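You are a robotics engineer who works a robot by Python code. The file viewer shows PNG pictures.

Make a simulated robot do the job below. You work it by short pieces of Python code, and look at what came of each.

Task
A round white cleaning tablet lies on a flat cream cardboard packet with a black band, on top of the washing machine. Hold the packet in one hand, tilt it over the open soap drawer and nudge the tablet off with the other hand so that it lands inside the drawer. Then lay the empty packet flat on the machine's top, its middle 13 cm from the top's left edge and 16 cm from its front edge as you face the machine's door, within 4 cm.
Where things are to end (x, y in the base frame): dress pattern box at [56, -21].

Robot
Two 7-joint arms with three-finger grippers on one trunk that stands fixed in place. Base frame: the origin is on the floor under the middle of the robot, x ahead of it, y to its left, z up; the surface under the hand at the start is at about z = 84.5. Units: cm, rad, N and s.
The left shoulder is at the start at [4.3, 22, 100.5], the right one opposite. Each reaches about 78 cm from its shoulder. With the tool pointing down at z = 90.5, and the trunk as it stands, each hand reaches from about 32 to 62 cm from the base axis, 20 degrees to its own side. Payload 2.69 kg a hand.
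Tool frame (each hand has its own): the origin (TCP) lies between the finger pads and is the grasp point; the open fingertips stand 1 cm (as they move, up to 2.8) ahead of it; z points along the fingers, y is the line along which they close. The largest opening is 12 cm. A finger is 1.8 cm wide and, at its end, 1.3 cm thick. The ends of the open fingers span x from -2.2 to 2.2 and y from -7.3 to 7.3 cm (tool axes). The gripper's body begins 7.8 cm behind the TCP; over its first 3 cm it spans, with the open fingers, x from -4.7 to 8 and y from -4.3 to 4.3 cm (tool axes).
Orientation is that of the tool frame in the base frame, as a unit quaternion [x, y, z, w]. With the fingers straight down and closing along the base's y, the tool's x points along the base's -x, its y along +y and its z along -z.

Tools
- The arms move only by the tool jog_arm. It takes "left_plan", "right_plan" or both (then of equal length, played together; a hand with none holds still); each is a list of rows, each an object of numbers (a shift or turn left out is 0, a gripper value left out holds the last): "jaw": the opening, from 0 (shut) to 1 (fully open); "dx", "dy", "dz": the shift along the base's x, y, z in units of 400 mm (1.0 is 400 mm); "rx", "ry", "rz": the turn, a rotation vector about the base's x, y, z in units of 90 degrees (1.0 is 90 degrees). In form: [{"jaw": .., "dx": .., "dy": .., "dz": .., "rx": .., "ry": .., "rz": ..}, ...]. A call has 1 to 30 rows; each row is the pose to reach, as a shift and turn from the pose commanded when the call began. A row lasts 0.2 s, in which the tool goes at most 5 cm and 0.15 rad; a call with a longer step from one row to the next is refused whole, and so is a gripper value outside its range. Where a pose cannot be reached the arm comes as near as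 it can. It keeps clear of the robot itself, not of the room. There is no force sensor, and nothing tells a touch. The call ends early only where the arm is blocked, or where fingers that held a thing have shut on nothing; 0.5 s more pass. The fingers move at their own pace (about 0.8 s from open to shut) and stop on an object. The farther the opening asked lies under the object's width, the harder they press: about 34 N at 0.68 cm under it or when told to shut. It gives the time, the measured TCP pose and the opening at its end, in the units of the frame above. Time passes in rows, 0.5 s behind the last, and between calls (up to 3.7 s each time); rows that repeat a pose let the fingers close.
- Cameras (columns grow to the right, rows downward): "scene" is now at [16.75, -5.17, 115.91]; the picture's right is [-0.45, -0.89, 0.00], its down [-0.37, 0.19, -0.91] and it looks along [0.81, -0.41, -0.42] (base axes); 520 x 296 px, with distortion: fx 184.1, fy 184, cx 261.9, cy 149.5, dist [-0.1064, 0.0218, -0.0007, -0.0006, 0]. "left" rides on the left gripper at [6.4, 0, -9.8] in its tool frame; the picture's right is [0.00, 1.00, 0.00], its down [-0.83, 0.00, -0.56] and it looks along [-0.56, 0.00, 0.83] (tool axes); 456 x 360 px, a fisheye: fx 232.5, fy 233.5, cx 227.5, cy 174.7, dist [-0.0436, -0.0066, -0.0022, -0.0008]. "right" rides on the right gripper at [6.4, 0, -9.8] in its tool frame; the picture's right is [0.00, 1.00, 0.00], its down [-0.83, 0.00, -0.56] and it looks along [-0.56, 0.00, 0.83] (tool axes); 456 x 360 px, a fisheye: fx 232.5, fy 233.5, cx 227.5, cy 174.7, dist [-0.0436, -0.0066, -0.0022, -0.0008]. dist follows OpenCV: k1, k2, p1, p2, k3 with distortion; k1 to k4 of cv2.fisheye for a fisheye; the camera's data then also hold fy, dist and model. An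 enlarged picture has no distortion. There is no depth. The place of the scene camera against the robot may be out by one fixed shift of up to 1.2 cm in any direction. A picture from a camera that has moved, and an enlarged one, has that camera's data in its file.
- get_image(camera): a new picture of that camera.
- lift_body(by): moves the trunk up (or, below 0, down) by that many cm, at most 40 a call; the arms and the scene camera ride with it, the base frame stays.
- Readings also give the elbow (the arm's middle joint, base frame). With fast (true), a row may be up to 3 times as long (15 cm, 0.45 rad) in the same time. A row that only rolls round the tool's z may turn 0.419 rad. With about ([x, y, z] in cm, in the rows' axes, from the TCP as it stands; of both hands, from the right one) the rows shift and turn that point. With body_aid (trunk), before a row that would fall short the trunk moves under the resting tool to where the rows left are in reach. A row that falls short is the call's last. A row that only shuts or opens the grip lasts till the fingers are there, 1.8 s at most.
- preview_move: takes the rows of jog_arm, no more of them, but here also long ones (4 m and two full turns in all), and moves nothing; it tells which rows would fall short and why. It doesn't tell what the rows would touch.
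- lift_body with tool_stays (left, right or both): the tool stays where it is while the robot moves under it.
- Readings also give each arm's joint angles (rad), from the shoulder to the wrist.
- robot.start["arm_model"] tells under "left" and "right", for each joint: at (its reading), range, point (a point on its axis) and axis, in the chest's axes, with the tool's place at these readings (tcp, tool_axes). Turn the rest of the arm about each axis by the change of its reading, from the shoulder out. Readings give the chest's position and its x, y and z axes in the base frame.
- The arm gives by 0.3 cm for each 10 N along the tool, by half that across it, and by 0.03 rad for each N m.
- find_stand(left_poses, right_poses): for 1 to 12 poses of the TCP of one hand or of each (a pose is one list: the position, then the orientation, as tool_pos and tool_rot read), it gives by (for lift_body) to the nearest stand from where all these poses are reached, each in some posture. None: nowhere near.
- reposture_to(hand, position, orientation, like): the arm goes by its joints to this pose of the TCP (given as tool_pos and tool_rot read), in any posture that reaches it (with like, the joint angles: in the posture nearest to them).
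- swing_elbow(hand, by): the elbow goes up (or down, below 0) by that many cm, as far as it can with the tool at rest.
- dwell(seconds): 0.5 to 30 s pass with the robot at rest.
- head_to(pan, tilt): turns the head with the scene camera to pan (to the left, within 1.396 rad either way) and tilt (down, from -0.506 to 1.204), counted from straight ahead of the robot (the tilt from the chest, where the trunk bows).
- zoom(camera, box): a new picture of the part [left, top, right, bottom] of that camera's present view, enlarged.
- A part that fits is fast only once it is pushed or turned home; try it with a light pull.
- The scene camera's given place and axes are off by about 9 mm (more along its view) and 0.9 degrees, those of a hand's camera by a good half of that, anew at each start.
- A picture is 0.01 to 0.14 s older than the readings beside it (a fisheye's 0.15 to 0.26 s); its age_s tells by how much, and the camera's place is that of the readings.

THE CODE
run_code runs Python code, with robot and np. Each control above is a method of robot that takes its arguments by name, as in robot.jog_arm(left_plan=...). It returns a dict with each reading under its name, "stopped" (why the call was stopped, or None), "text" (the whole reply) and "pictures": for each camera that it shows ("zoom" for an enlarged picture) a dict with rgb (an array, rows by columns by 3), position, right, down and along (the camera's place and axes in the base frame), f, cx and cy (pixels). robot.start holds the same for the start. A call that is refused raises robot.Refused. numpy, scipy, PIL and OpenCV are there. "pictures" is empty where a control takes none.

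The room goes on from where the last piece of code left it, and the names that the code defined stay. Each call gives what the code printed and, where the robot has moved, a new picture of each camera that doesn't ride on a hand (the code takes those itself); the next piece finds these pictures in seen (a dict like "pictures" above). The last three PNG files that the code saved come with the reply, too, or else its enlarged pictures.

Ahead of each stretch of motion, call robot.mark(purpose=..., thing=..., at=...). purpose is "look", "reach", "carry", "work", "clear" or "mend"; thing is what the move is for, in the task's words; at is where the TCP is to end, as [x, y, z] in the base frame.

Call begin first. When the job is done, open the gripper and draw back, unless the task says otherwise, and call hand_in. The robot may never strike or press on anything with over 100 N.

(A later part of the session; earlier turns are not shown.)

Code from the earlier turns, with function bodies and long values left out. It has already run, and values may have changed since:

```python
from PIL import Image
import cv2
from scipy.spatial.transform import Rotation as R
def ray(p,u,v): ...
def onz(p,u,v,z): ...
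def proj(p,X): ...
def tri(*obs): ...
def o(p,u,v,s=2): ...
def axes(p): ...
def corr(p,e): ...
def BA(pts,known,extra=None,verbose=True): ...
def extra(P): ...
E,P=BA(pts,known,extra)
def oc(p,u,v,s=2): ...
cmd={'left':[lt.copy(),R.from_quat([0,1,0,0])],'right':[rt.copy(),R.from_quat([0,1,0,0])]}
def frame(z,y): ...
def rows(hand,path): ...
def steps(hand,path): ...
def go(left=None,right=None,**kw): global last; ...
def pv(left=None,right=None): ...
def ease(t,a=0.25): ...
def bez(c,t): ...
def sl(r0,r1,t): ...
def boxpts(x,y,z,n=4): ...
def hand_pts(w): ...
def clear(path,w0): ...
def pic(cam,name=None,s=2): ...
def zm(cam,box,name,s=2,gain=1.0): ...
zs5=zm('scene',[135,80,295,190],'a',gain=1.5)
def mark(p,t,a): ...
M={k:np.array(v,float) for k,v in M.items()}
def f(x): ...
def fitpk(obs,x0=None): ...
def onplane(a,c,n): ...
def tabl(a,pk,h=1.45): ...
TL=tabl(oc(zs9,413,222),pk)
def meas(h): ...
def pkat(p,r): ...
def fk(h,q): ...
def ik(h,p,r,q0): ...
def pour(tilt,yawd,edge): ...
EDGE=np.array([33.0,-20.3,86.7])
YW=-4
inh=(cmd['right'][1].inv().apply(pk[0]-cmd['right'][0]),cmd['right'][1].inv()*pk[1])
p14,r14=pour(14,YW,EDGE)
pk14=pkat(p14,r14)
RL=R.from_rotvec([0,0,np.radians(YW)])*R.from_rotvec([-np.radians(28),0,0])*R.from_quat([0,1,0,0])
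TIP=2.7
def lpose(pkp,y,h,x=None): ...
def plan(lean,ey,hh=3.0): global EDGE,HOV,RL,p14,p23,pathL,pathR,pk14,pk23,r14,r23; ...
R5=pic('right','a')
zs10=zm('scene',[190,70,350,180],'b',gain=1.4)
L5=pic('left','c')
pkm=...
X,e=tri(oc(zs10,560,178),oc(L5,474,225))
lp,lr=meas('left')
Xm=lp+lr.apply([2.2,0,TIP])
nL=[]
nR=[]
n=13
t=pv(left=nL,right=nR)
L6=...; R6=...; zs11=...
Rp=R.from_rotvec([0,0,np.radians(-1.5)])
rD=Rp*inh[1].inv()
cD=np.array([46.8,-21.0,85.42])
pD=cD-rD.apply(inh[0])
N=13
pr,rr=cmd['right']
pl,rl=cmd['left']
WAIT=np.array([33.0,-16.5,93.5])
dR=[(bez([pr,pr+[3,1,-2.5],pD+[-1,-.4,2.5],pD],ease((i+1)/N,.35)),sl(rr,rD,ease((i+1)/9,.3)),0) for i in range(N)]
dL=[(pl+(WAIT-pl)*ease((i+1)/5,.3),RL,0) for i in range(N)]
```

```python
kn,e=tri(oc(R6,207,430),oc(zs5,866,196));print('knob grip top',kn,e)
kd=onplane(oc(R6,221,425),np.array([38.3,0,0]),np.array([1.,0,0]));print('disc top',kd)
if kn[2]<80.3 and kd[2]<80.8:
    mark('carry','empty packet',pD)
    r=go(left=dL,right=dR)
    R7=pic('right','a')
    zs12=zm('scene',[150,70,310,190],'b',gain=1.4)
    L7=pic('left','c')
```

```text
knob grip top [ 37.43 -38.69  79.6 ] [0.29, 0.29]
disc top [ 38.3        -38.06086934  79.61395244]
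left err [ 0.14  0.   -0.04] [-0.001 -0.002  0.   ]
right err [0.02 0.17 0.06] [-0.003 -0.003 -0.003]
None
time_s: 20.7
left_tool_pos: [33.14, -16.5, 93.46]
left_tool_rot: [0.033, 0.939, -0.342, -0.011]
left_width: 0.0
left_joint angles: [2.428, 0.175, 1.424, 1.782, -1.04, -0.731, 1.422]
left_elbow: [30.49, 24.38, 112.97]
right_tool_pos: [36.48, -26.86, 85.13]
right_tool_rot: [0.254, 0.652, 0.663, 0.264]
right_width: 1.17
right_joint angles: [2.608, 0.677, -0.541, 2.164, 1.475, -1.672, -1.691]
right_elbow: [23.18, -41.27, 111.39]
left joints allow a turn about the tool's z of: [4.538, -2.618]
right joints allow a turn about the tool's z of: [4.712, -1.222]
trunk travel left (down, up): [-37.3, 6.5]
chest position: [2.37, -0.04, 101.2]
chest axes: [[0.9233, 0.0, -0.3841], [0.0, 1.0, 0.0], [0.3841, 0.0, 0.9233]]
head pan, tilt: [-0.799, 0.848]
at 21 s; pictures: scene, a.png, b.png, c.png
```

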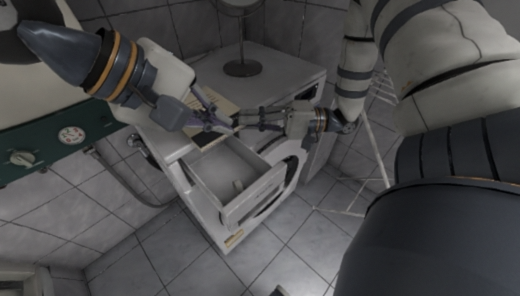

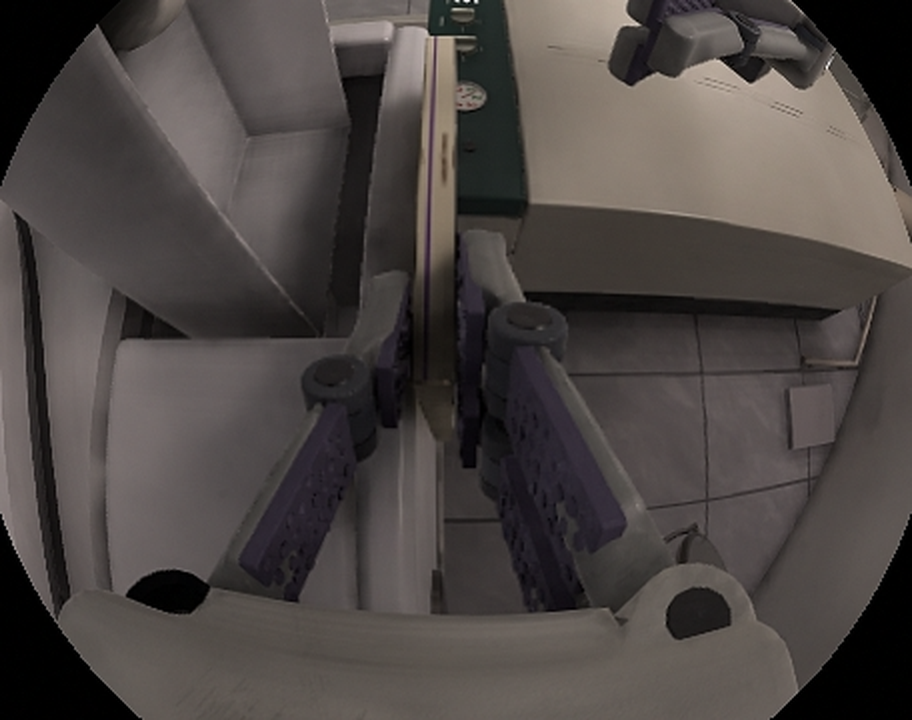

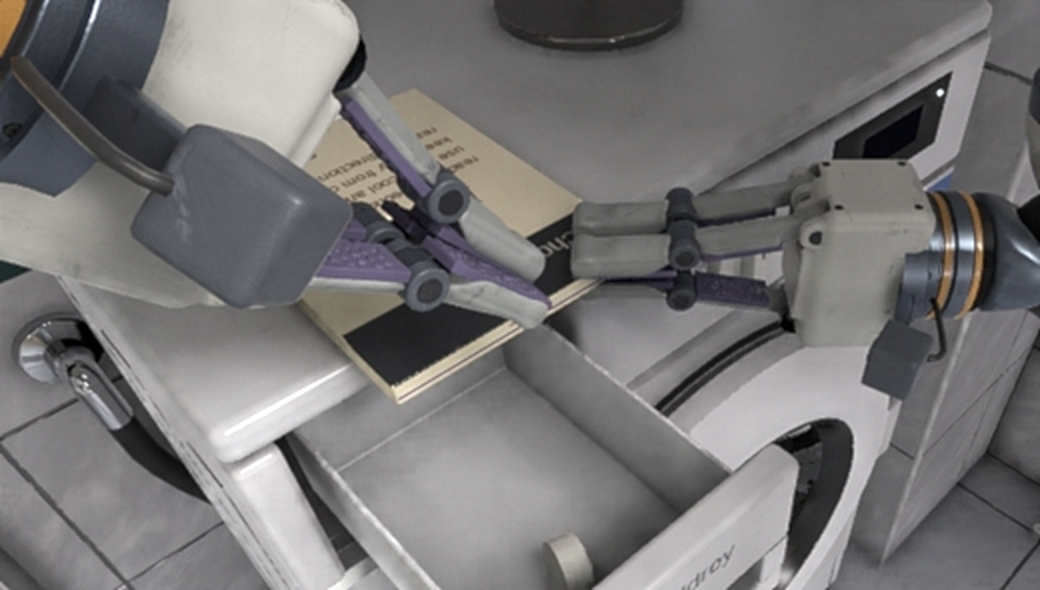

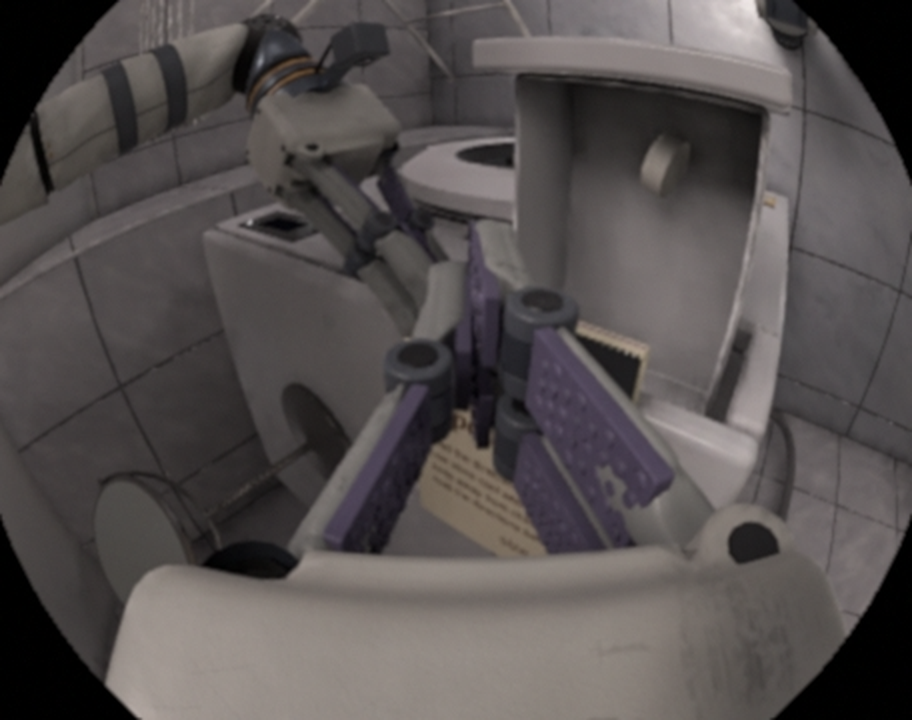

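```python
zD=rD.apply([0,0,1]);BACK=pD-9*zD+[0,-1,2.5]
LT=lambda tip: np.array(tip,float)-RL.apply([0,0,TIP])
L1=LT([33.5,-21.5,85.55]);L2=LT([43.8,-21.8,85.55])
N=9
cR=[(pD,rD,2.9)]+[(bez([pD,pD-6*zD,BACK],ease((i+1)/7,.35)),rD,2.9) for i in range(N)]
cL=[(WAIT,RL,0)]+[(WAIT+(L1-WAIT)*ease((i-1)/7,.35),RL,0) for i in range(N)]
print(clear(cR,1.2));print(clear(cL+[(L2,RL,0)],0))
t=pv(left=cL+[(L2,RL,0)],right=cR+[cR[-1]])
if 'every row' in t['text']:
    mark('clear','empty packet',BACK)
    r=go(right=[cR[0]])
    if r['right_width']>2.4:
        r=go(left=cL[1:],right=cR[1:])
    R8=pic('right','a')
    zs13=zm('scene',[150,70,310,190],'b',gain=1.4)
    L8=pic('left','c')
```

```text
{'machine': (0.9, 0), 'panel': (2.5, 0), 'drawer': (2.4, 0), 'knob': (1.3, 0), 'boiler': (25.1, 0), 'mirror': (15.4, 0), 'rack': (3.5, 7), 'packet': (0.7, 1)}
{'machine': (0.5, 10), 'panel': (6.1, 9), 'drawer': (4.9, 9), 'knob': (12.3, 9), 'boiler': (7.5, 10), 'mirror': (15.2, 10), 'rack': (38.3, 9), 'packet': (0.0, 10)}
every row is in reach
right err [ 0.02  0.12 -0.04] [-0.003 -0.003 -0.003]
None
time_s: 21.6
left_tool_pos: [33.13, -16.49, 93.46]
left_tool_rot: [0.033, 0.939, -0.342, -0.011]
left_width: 0.0
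left_joint angles: [2.428, 0.175, 1.424, 1.782, -1.04, -0.731, 1.422]
left_elbow: [30.49, 24.38, 112.97]
right_tool_pos: [36.48, -26.91, 85.03]
right_tool_rot: [0.254, 0.652, 0.663, 0.264]
right_width: 2.93
right_joint angles: [2.606, 0.677, -0.539, 2.164, 1.475, -1.67, -1.691]
right_elbow: [23.18, -41.27, 111.39]
right joints allow a turn about the tool's z of: [4.712, -1.222]
trunk travel left (down, up): [-37.3, 6.5]
chest position: [2.36, -0.04, 101.2]
chest axes: [[0.9233, 0.0, -0.384], [0.0, 1.0, 0.0], [0.384, 0.0, 0.9233]]
head pan, tilt: [-0.799, 0.848]
left err [-0.05 -0.03 -0.03] [-0.001 -0.002  0.   ]
right err [-0.13  0.06 -0.04] [-0.003 -0.003 -0.006]
None
time_s: 23.6
left_tool_pos: [33.57, -19.8, 87.59]
left_tool_rot: [0.033, 0.939, -0.342, -0.011]
left_width: 0.0
left_joint angles: [2.332, 0.045, 1.33, 1.703, -1.147, -0.62, 1.45]
left_elbow: [31.74, 20.64, 110.19]
right_tool_pos: [30.22, -34.57, 87.35]
right_tool_rot: [0.255, 0.652, 0.663, 0.265]
right_width: 2.93
right_joint angles: [2.717, 0.754, -0.897, 2.072, 1.243, -1.871, -1.627]
right_elbow: [19.93, -43.64, 112.47]
left joints allow a turn about the tool's z of: [4.538, -3.142]
right joints allow a turn about the tool's z of: [4.538, -1.396]
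trunk travel left (down, up): [-37.3, 6.5]
chest position: [2.36, -0.05, 101.22]
chest axes: [[0.9236, 0.0, -0.3835], [0.0, 1.0, 0.0001], [0.3835, -0.0001, 0.9236]]
head pan, tilt: [-0.799, 0.848]
at 24 s; pictures: scene, a.png, b.png, c.png
```

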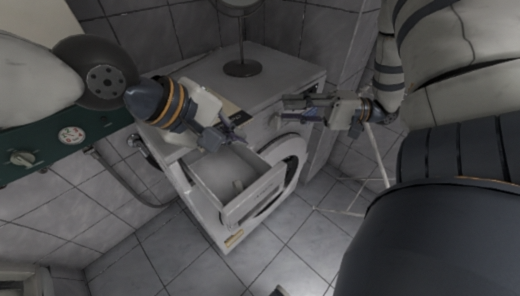

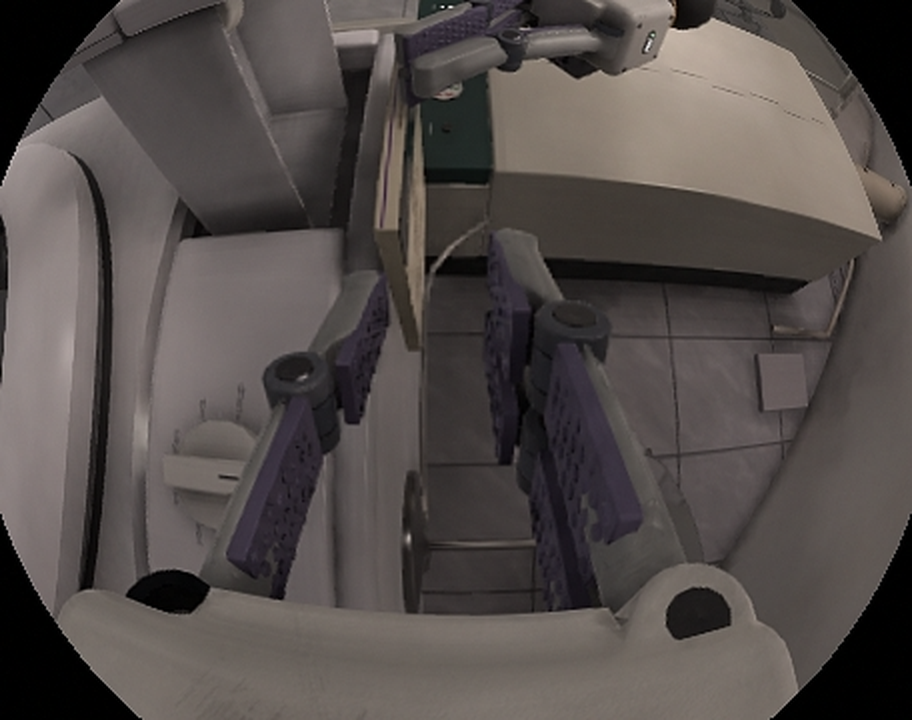

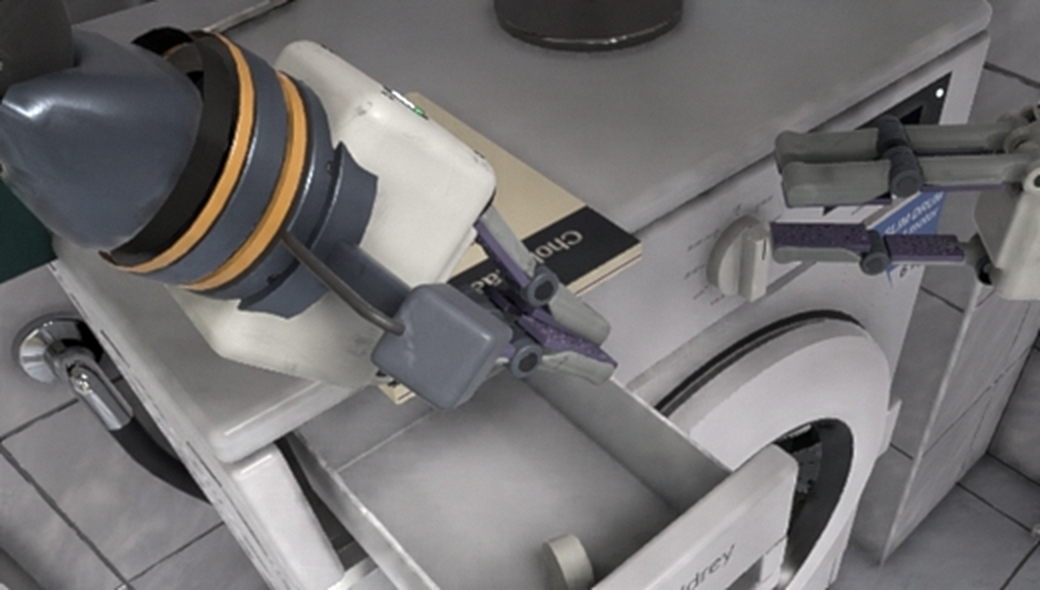

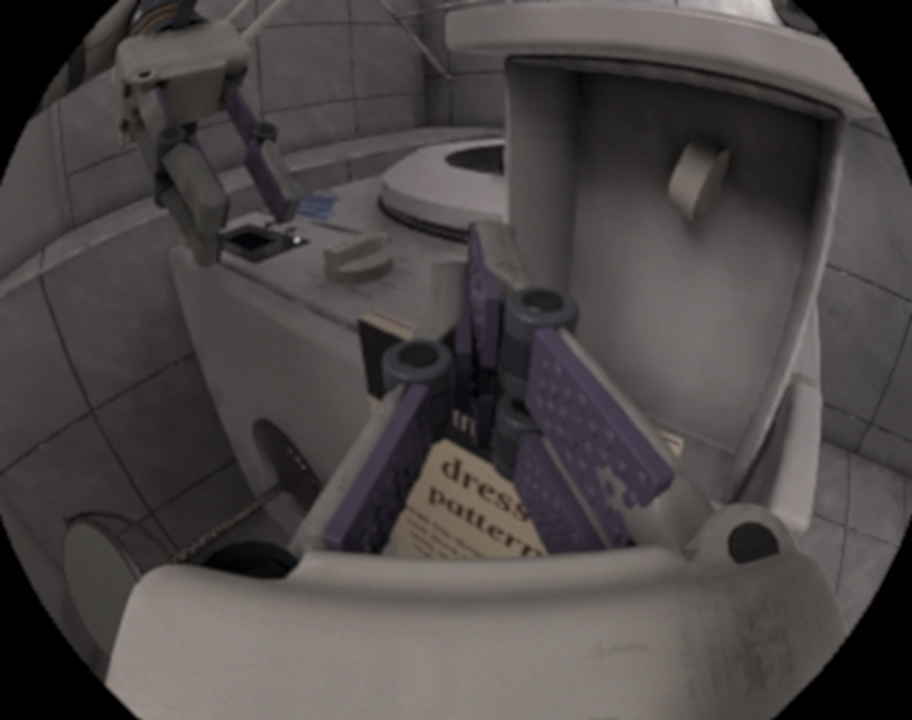

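```python
zr13=zm('right',[165,5,265,125],'a',gain=1.6)
pkn=fitpk([('FR',oc(zs13,641,241)),('bandR',oc(zs13,587,204)),('BR',oc(zs13,417,92)),('FLb',oc(zs13,398,404)),('FR',oc(R8,398,231)),('FRb',oc(R8,374,229)),('BR',oc(R8,420,349)),('FR',oc(L8,358,320))])
def ov(p,X,name,src,s=2):
    im=np.array(Image.open(src+'.png').convert('RGB'))
    for u,v in proj(corr(p,E),X): cv2.circle(im,(int(u*s+.5),int(v*s+.5)),3,(255,0,0),-1)
    Image.fromarray(im).save(name+'.png')
ov(zr13,[[x,-20.6,z] for x in (31.3,35.6) for z in (84.35,85.4)],'b','a')
```

```text
res 1.6 c [ 46.84 -21.06  85.42] rot [ 0.4  0.2 -1.6] n [ 0.004 -0.007  1.   ] {'FLb': array([ 37.04, -13.77,  84.46]), 'FRb': array([ 36.65, -27.76,  84.37]), 'BLb': array([ 57.04, -14.34,  84.37]), 'BRb': array([ 56.64, -28.33,  84.28])}
at 24 s; pictures: a.png, b.png
```

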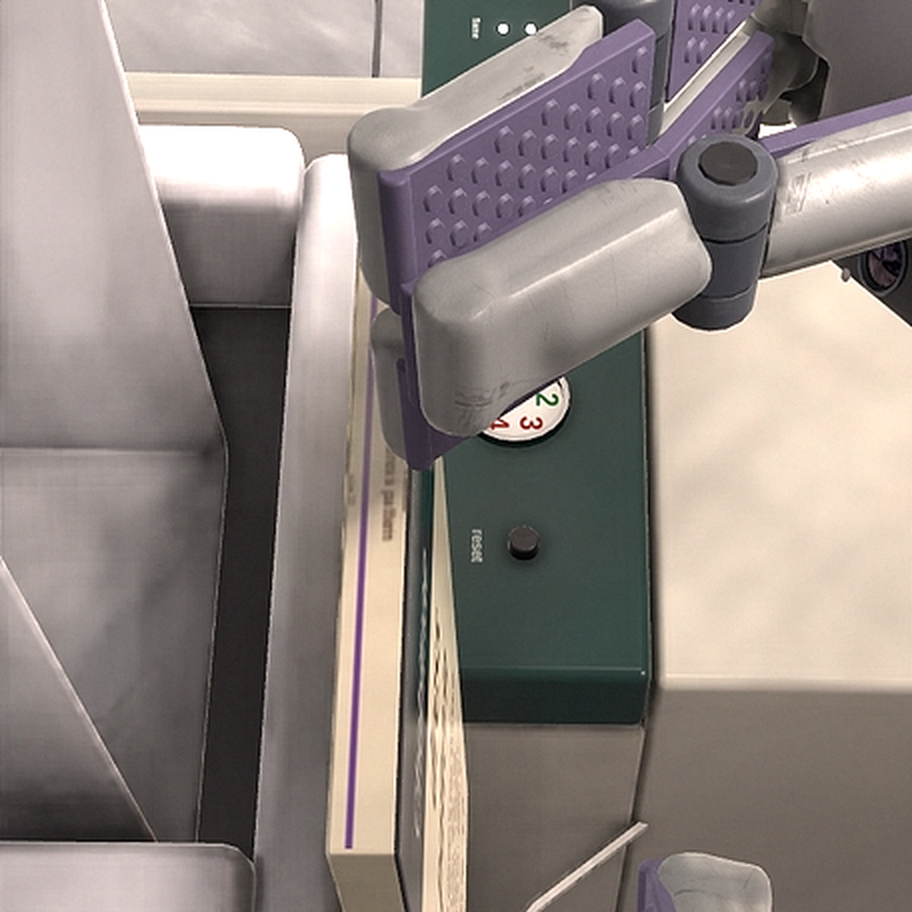

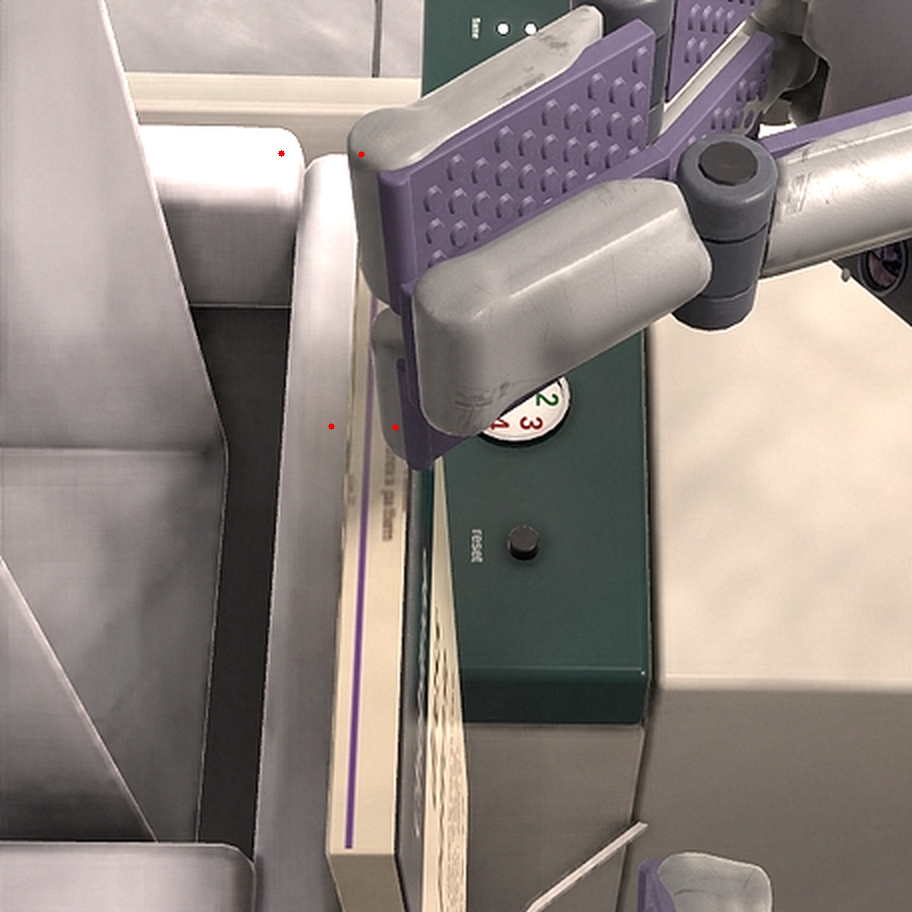

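```python
A1=LT([33.5,-21.55,85.07]);A2=LT([43.95,-21.8,85.07])
n=12;push=[]
for i in range(n):
    p=A1+(A2-A1)*ease((i+1)/n,.3);p[2]+=0.48*max(0,1-(i+1)/2)
    push.append((p,RL,0))
mark('carry','empty packet',A2)
r=go(left=push)
R9=pic('right','a')
zs14=zm('scene',[130,55,290,175],'b',gain=1.4)
L9=pic('left','c')
```

```text
left err [-0.12 -0.18  0.08] [-0. -0. -0.]
None
time_s: 26.3
left_tool_pos: [43.95, -20.25, 87.22]
left_tool_rot: [0.033, 0.939, -0.342, -0.012]
left_width: 0.0
left_joint angles: [2.14, -0.038, 1.438, 1.192, -1.004, -0.888, 1.004]
left_elbow: [33.08, 17.88, 104.93]
right_tool_pos: [30.24, -34.55, 87.36]
right_tool_rot: [0.254, 0.652, 0.663, 0.264]
right_width: 2.93
right_joint angles: [2.719, 0.754, -0.899, 2.073, 1.241, -1.873, -1.627]
right_elbow: [19.93, -43.64, 112.47]
left joints allow a turn about the tool's z of: [4.014, -2.793]
trunk travel left (down, up): [-37.3, 6.5]
chest position: [2.37, -0.04, 101.19]
chest axes: [[0.9233, 0.0, -0.3841], [0.0, 1.0, 0.0], [0.3841, 0.0, 0.9233]]
head pan, tilt: [-0.799, 0.848]
at 26 s; pictures: scene, a.png, b.png, c.png
```

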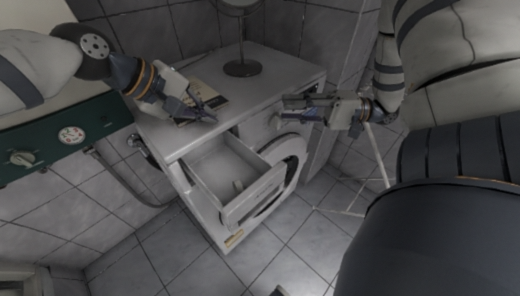

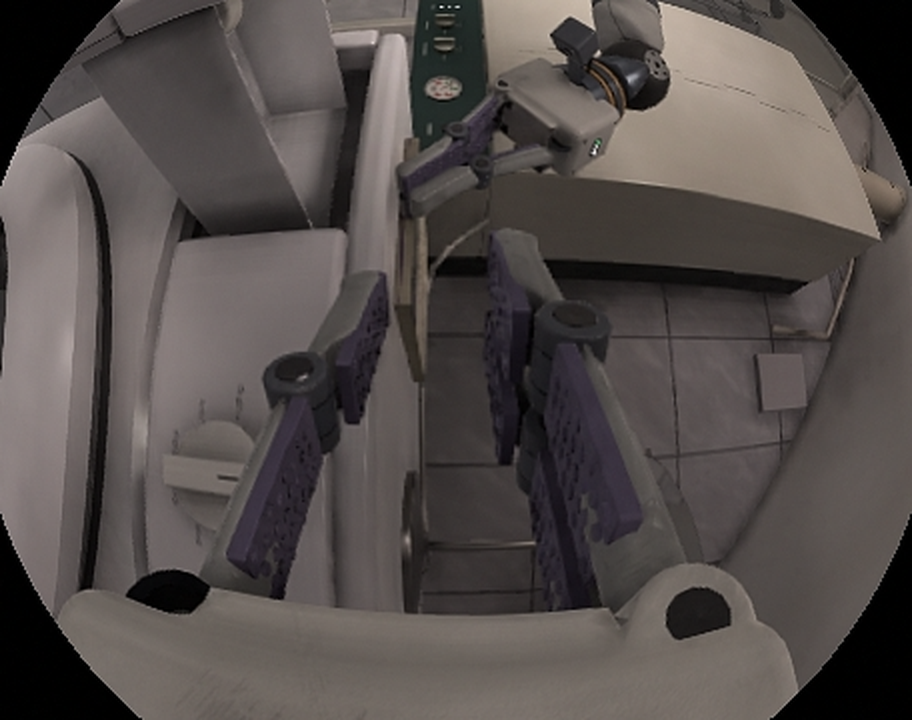

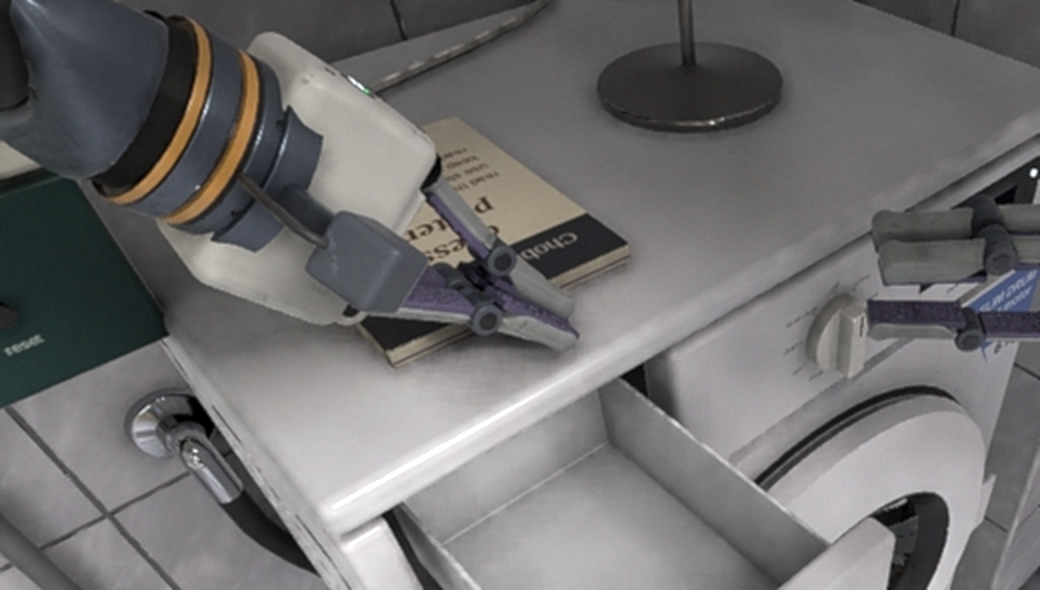

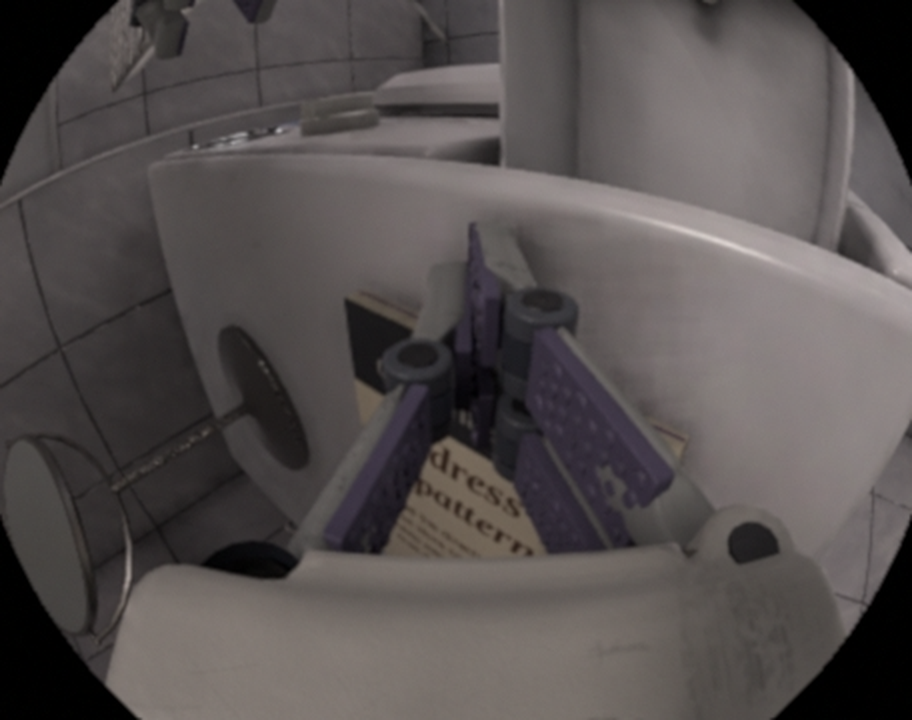

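```python
pkf=fitpk([('FR',oc(zs14,629,243)),('bandR',oc(zs14,588,212)),('BR',oc(zs14,456,116)),('FL',oc(zs14,386,352)),('FLb',oc(zs14,392,368)),('FR',oc(R9,411,306)),('BR',oc(R9,425,380)),('FR',oc(L9,344,299))])
if np.linalg.norm(pkf[0][:2]-[56,-21])<2:
    END=np.array([34,-3,101.]);n=9
    bL=[(bez([A2,A2+[-4,1,3],END],ease((i+1)/n,.3)),RL,12*float(np.clip((i-2)/5,0,1))) for i in range(n)]
    bR=[(BACK,rD,2.9+9.1*float(np.clip((i+1)/6,0,1))) for i in range(n)]
    print(steps('left',bL),clear(bL,0),clear(bR,3))
    t=pv(left=bL,right=bR)
    if 'every row' in t['text']:
        mark('clear','empty packet',END)
        r=go(left=bL,right=bR)
        zs15=zm('scene',[110,50,330,220],'b',gain=1.4)
        L10=pic('left','c')
```

```text
res 1.3 c [ 56.19 -21.78  85.5 ] rot [ 0.6 -0.  -4.1] n [-0.   -0.01  1.  ] {'FLb': array([ 46.71, -14.07,  84.52]), 'FRb': array([ 45.72, -28.04,  84.38]), 'BLb': array([ 66.66, -15.49,  84.51]), 'BRb': array([ 65.67, -29.46,  84.37])}
(np.float64(4.95), 0.0) {'machine': (0.2, 0), 'panel': (12.6, 5), 'drawer': (4.9, 0), 'knob': (12.3, 0), 'boiler': (7.6, 0), 'mirror': (15.3, 0), 'rack': (41.1, 0), 'packet': (0.0, 0)} {'machine': (7.0, 0), 'panel': (9.0, 2), 'drawer': (8.3, 2), 'knob': (3.6, 3), 'boiler': (34.8, 0), 'mirror': (18.3, 0), 'rack': (3.5, 0), 'packet': (8.3, 0)}
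every row is in reach
left err [-0.18 -0.04 -0.05] [-0.007  0.001  0.001]
right err [-0.09  0.05 -0.06] [ 0.    -0.001 -0.003]
None
time_s: 28.7
left_tool_pos: [33.82, -3.04, 100.95]
left_tool_rot: [0.032, 0.938, -0.345, -0.012]
left_width: 12.0
left_joint angles: [2.466, 0.618, 1.581, 1.93, -0.859, -1.03, 1.232]
left_elbow: [26.64, 36.8, 113.08]
right_tool_pos: [30.26, -34.58, 87.33]
right_tool_rot: [0.255, 0.651, 0.664, 0.263]
right_width: 11.94
right_joint angles: [2.71, 0.761, -0.89, 2.065, 1.241, -1.868, -1.625]
right_elbow: [19.87, -43.55, 112.53]
left joints allow a turn about the tool's z of: [4.538, -2.269]
right joints allow a turn about the tool's z of: [4.538, -1.396]
trunk travel left (down, up): [-37.3, 6.5]
chest position: [2.61, 0.01, 101.35]
chest axes: [[0.9247, 0.0001, -0.3806], [-0.0001, 1.0, 0.0], [0.3806, 0.0, 0.9247]]
head pan, tilt: [-0.799, 0.848]
at 29 s; pictures: scene, b.png, c.png
```

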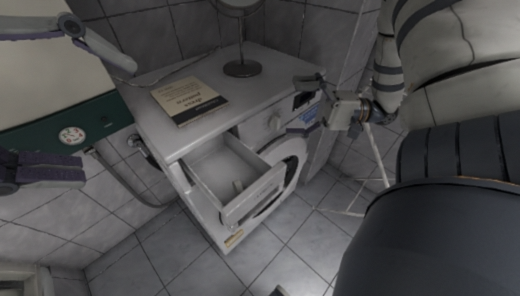

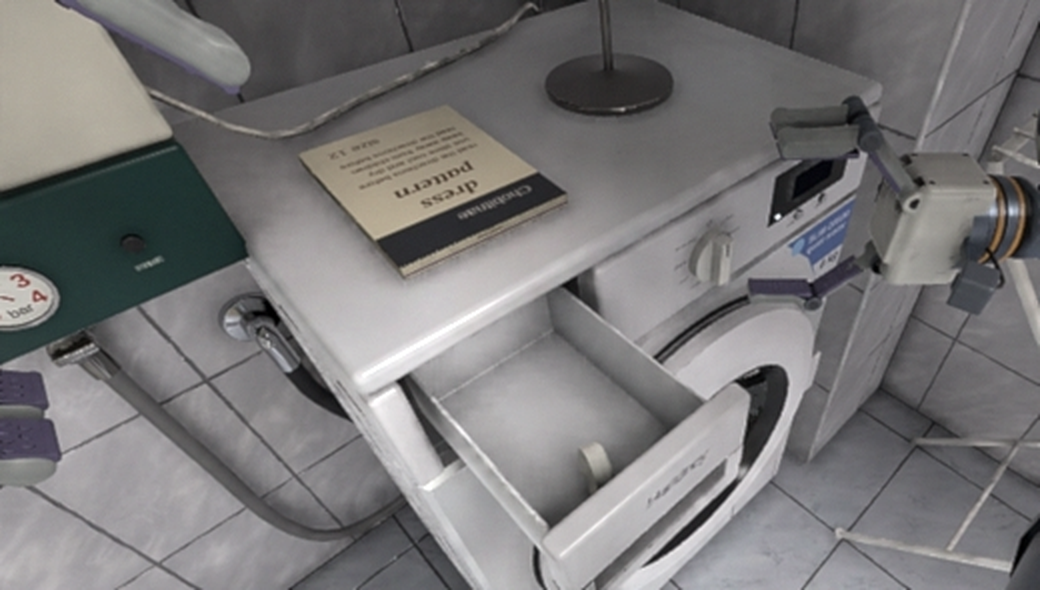

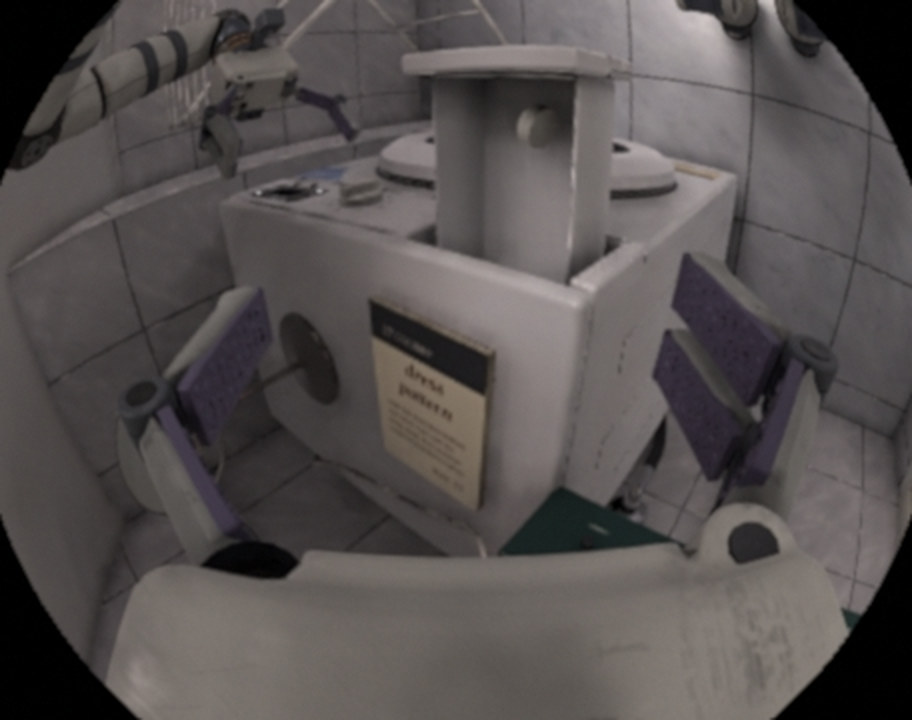

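```python
pkf=fitpk([('FR',oc(zs15,566,192)),('BR',oc(zs15,447,104)),('FL',oc(zs15,399,267)),('BL',oc(zs15,298,152)),('FR',oc(L10,370,301)),('FL',oc(L10,489,352)),('BL',oc(L10,475,509)),('BR',oc(L10,385,449))])
print('front-left corner of top',onz(*oc(zs15,360,388),84.0).round(1),'mirror stem',onz(*oc(zs15,608,69),85.86).round(1),P['stem'].round(1))
```

```text
res 3.6 c [ 56.25 -21.86  85.44] rot [ 0.1 -0.1 -4.5] n [-0.001 -0.001  1.   ] {'FLb': array([ 46.84, -14.1 ,  84.38]), 'FRb': array([ 45.73, -28.05,  84.37]), 'BLb': array([ 66.77, -15.67,  84.4 ]), 'BRb': array([ 65.67, -29.63,  84.39])}
front-left corner of top [40.4 -7.5 84. ] mirror stem [ 60.1 -45.3  85.9] [ 59.8 -45.3  85.9]
at 29 s; pictures: none, as the robot has not moved
```

Request:
hand_in()

```text
Handed in.
```

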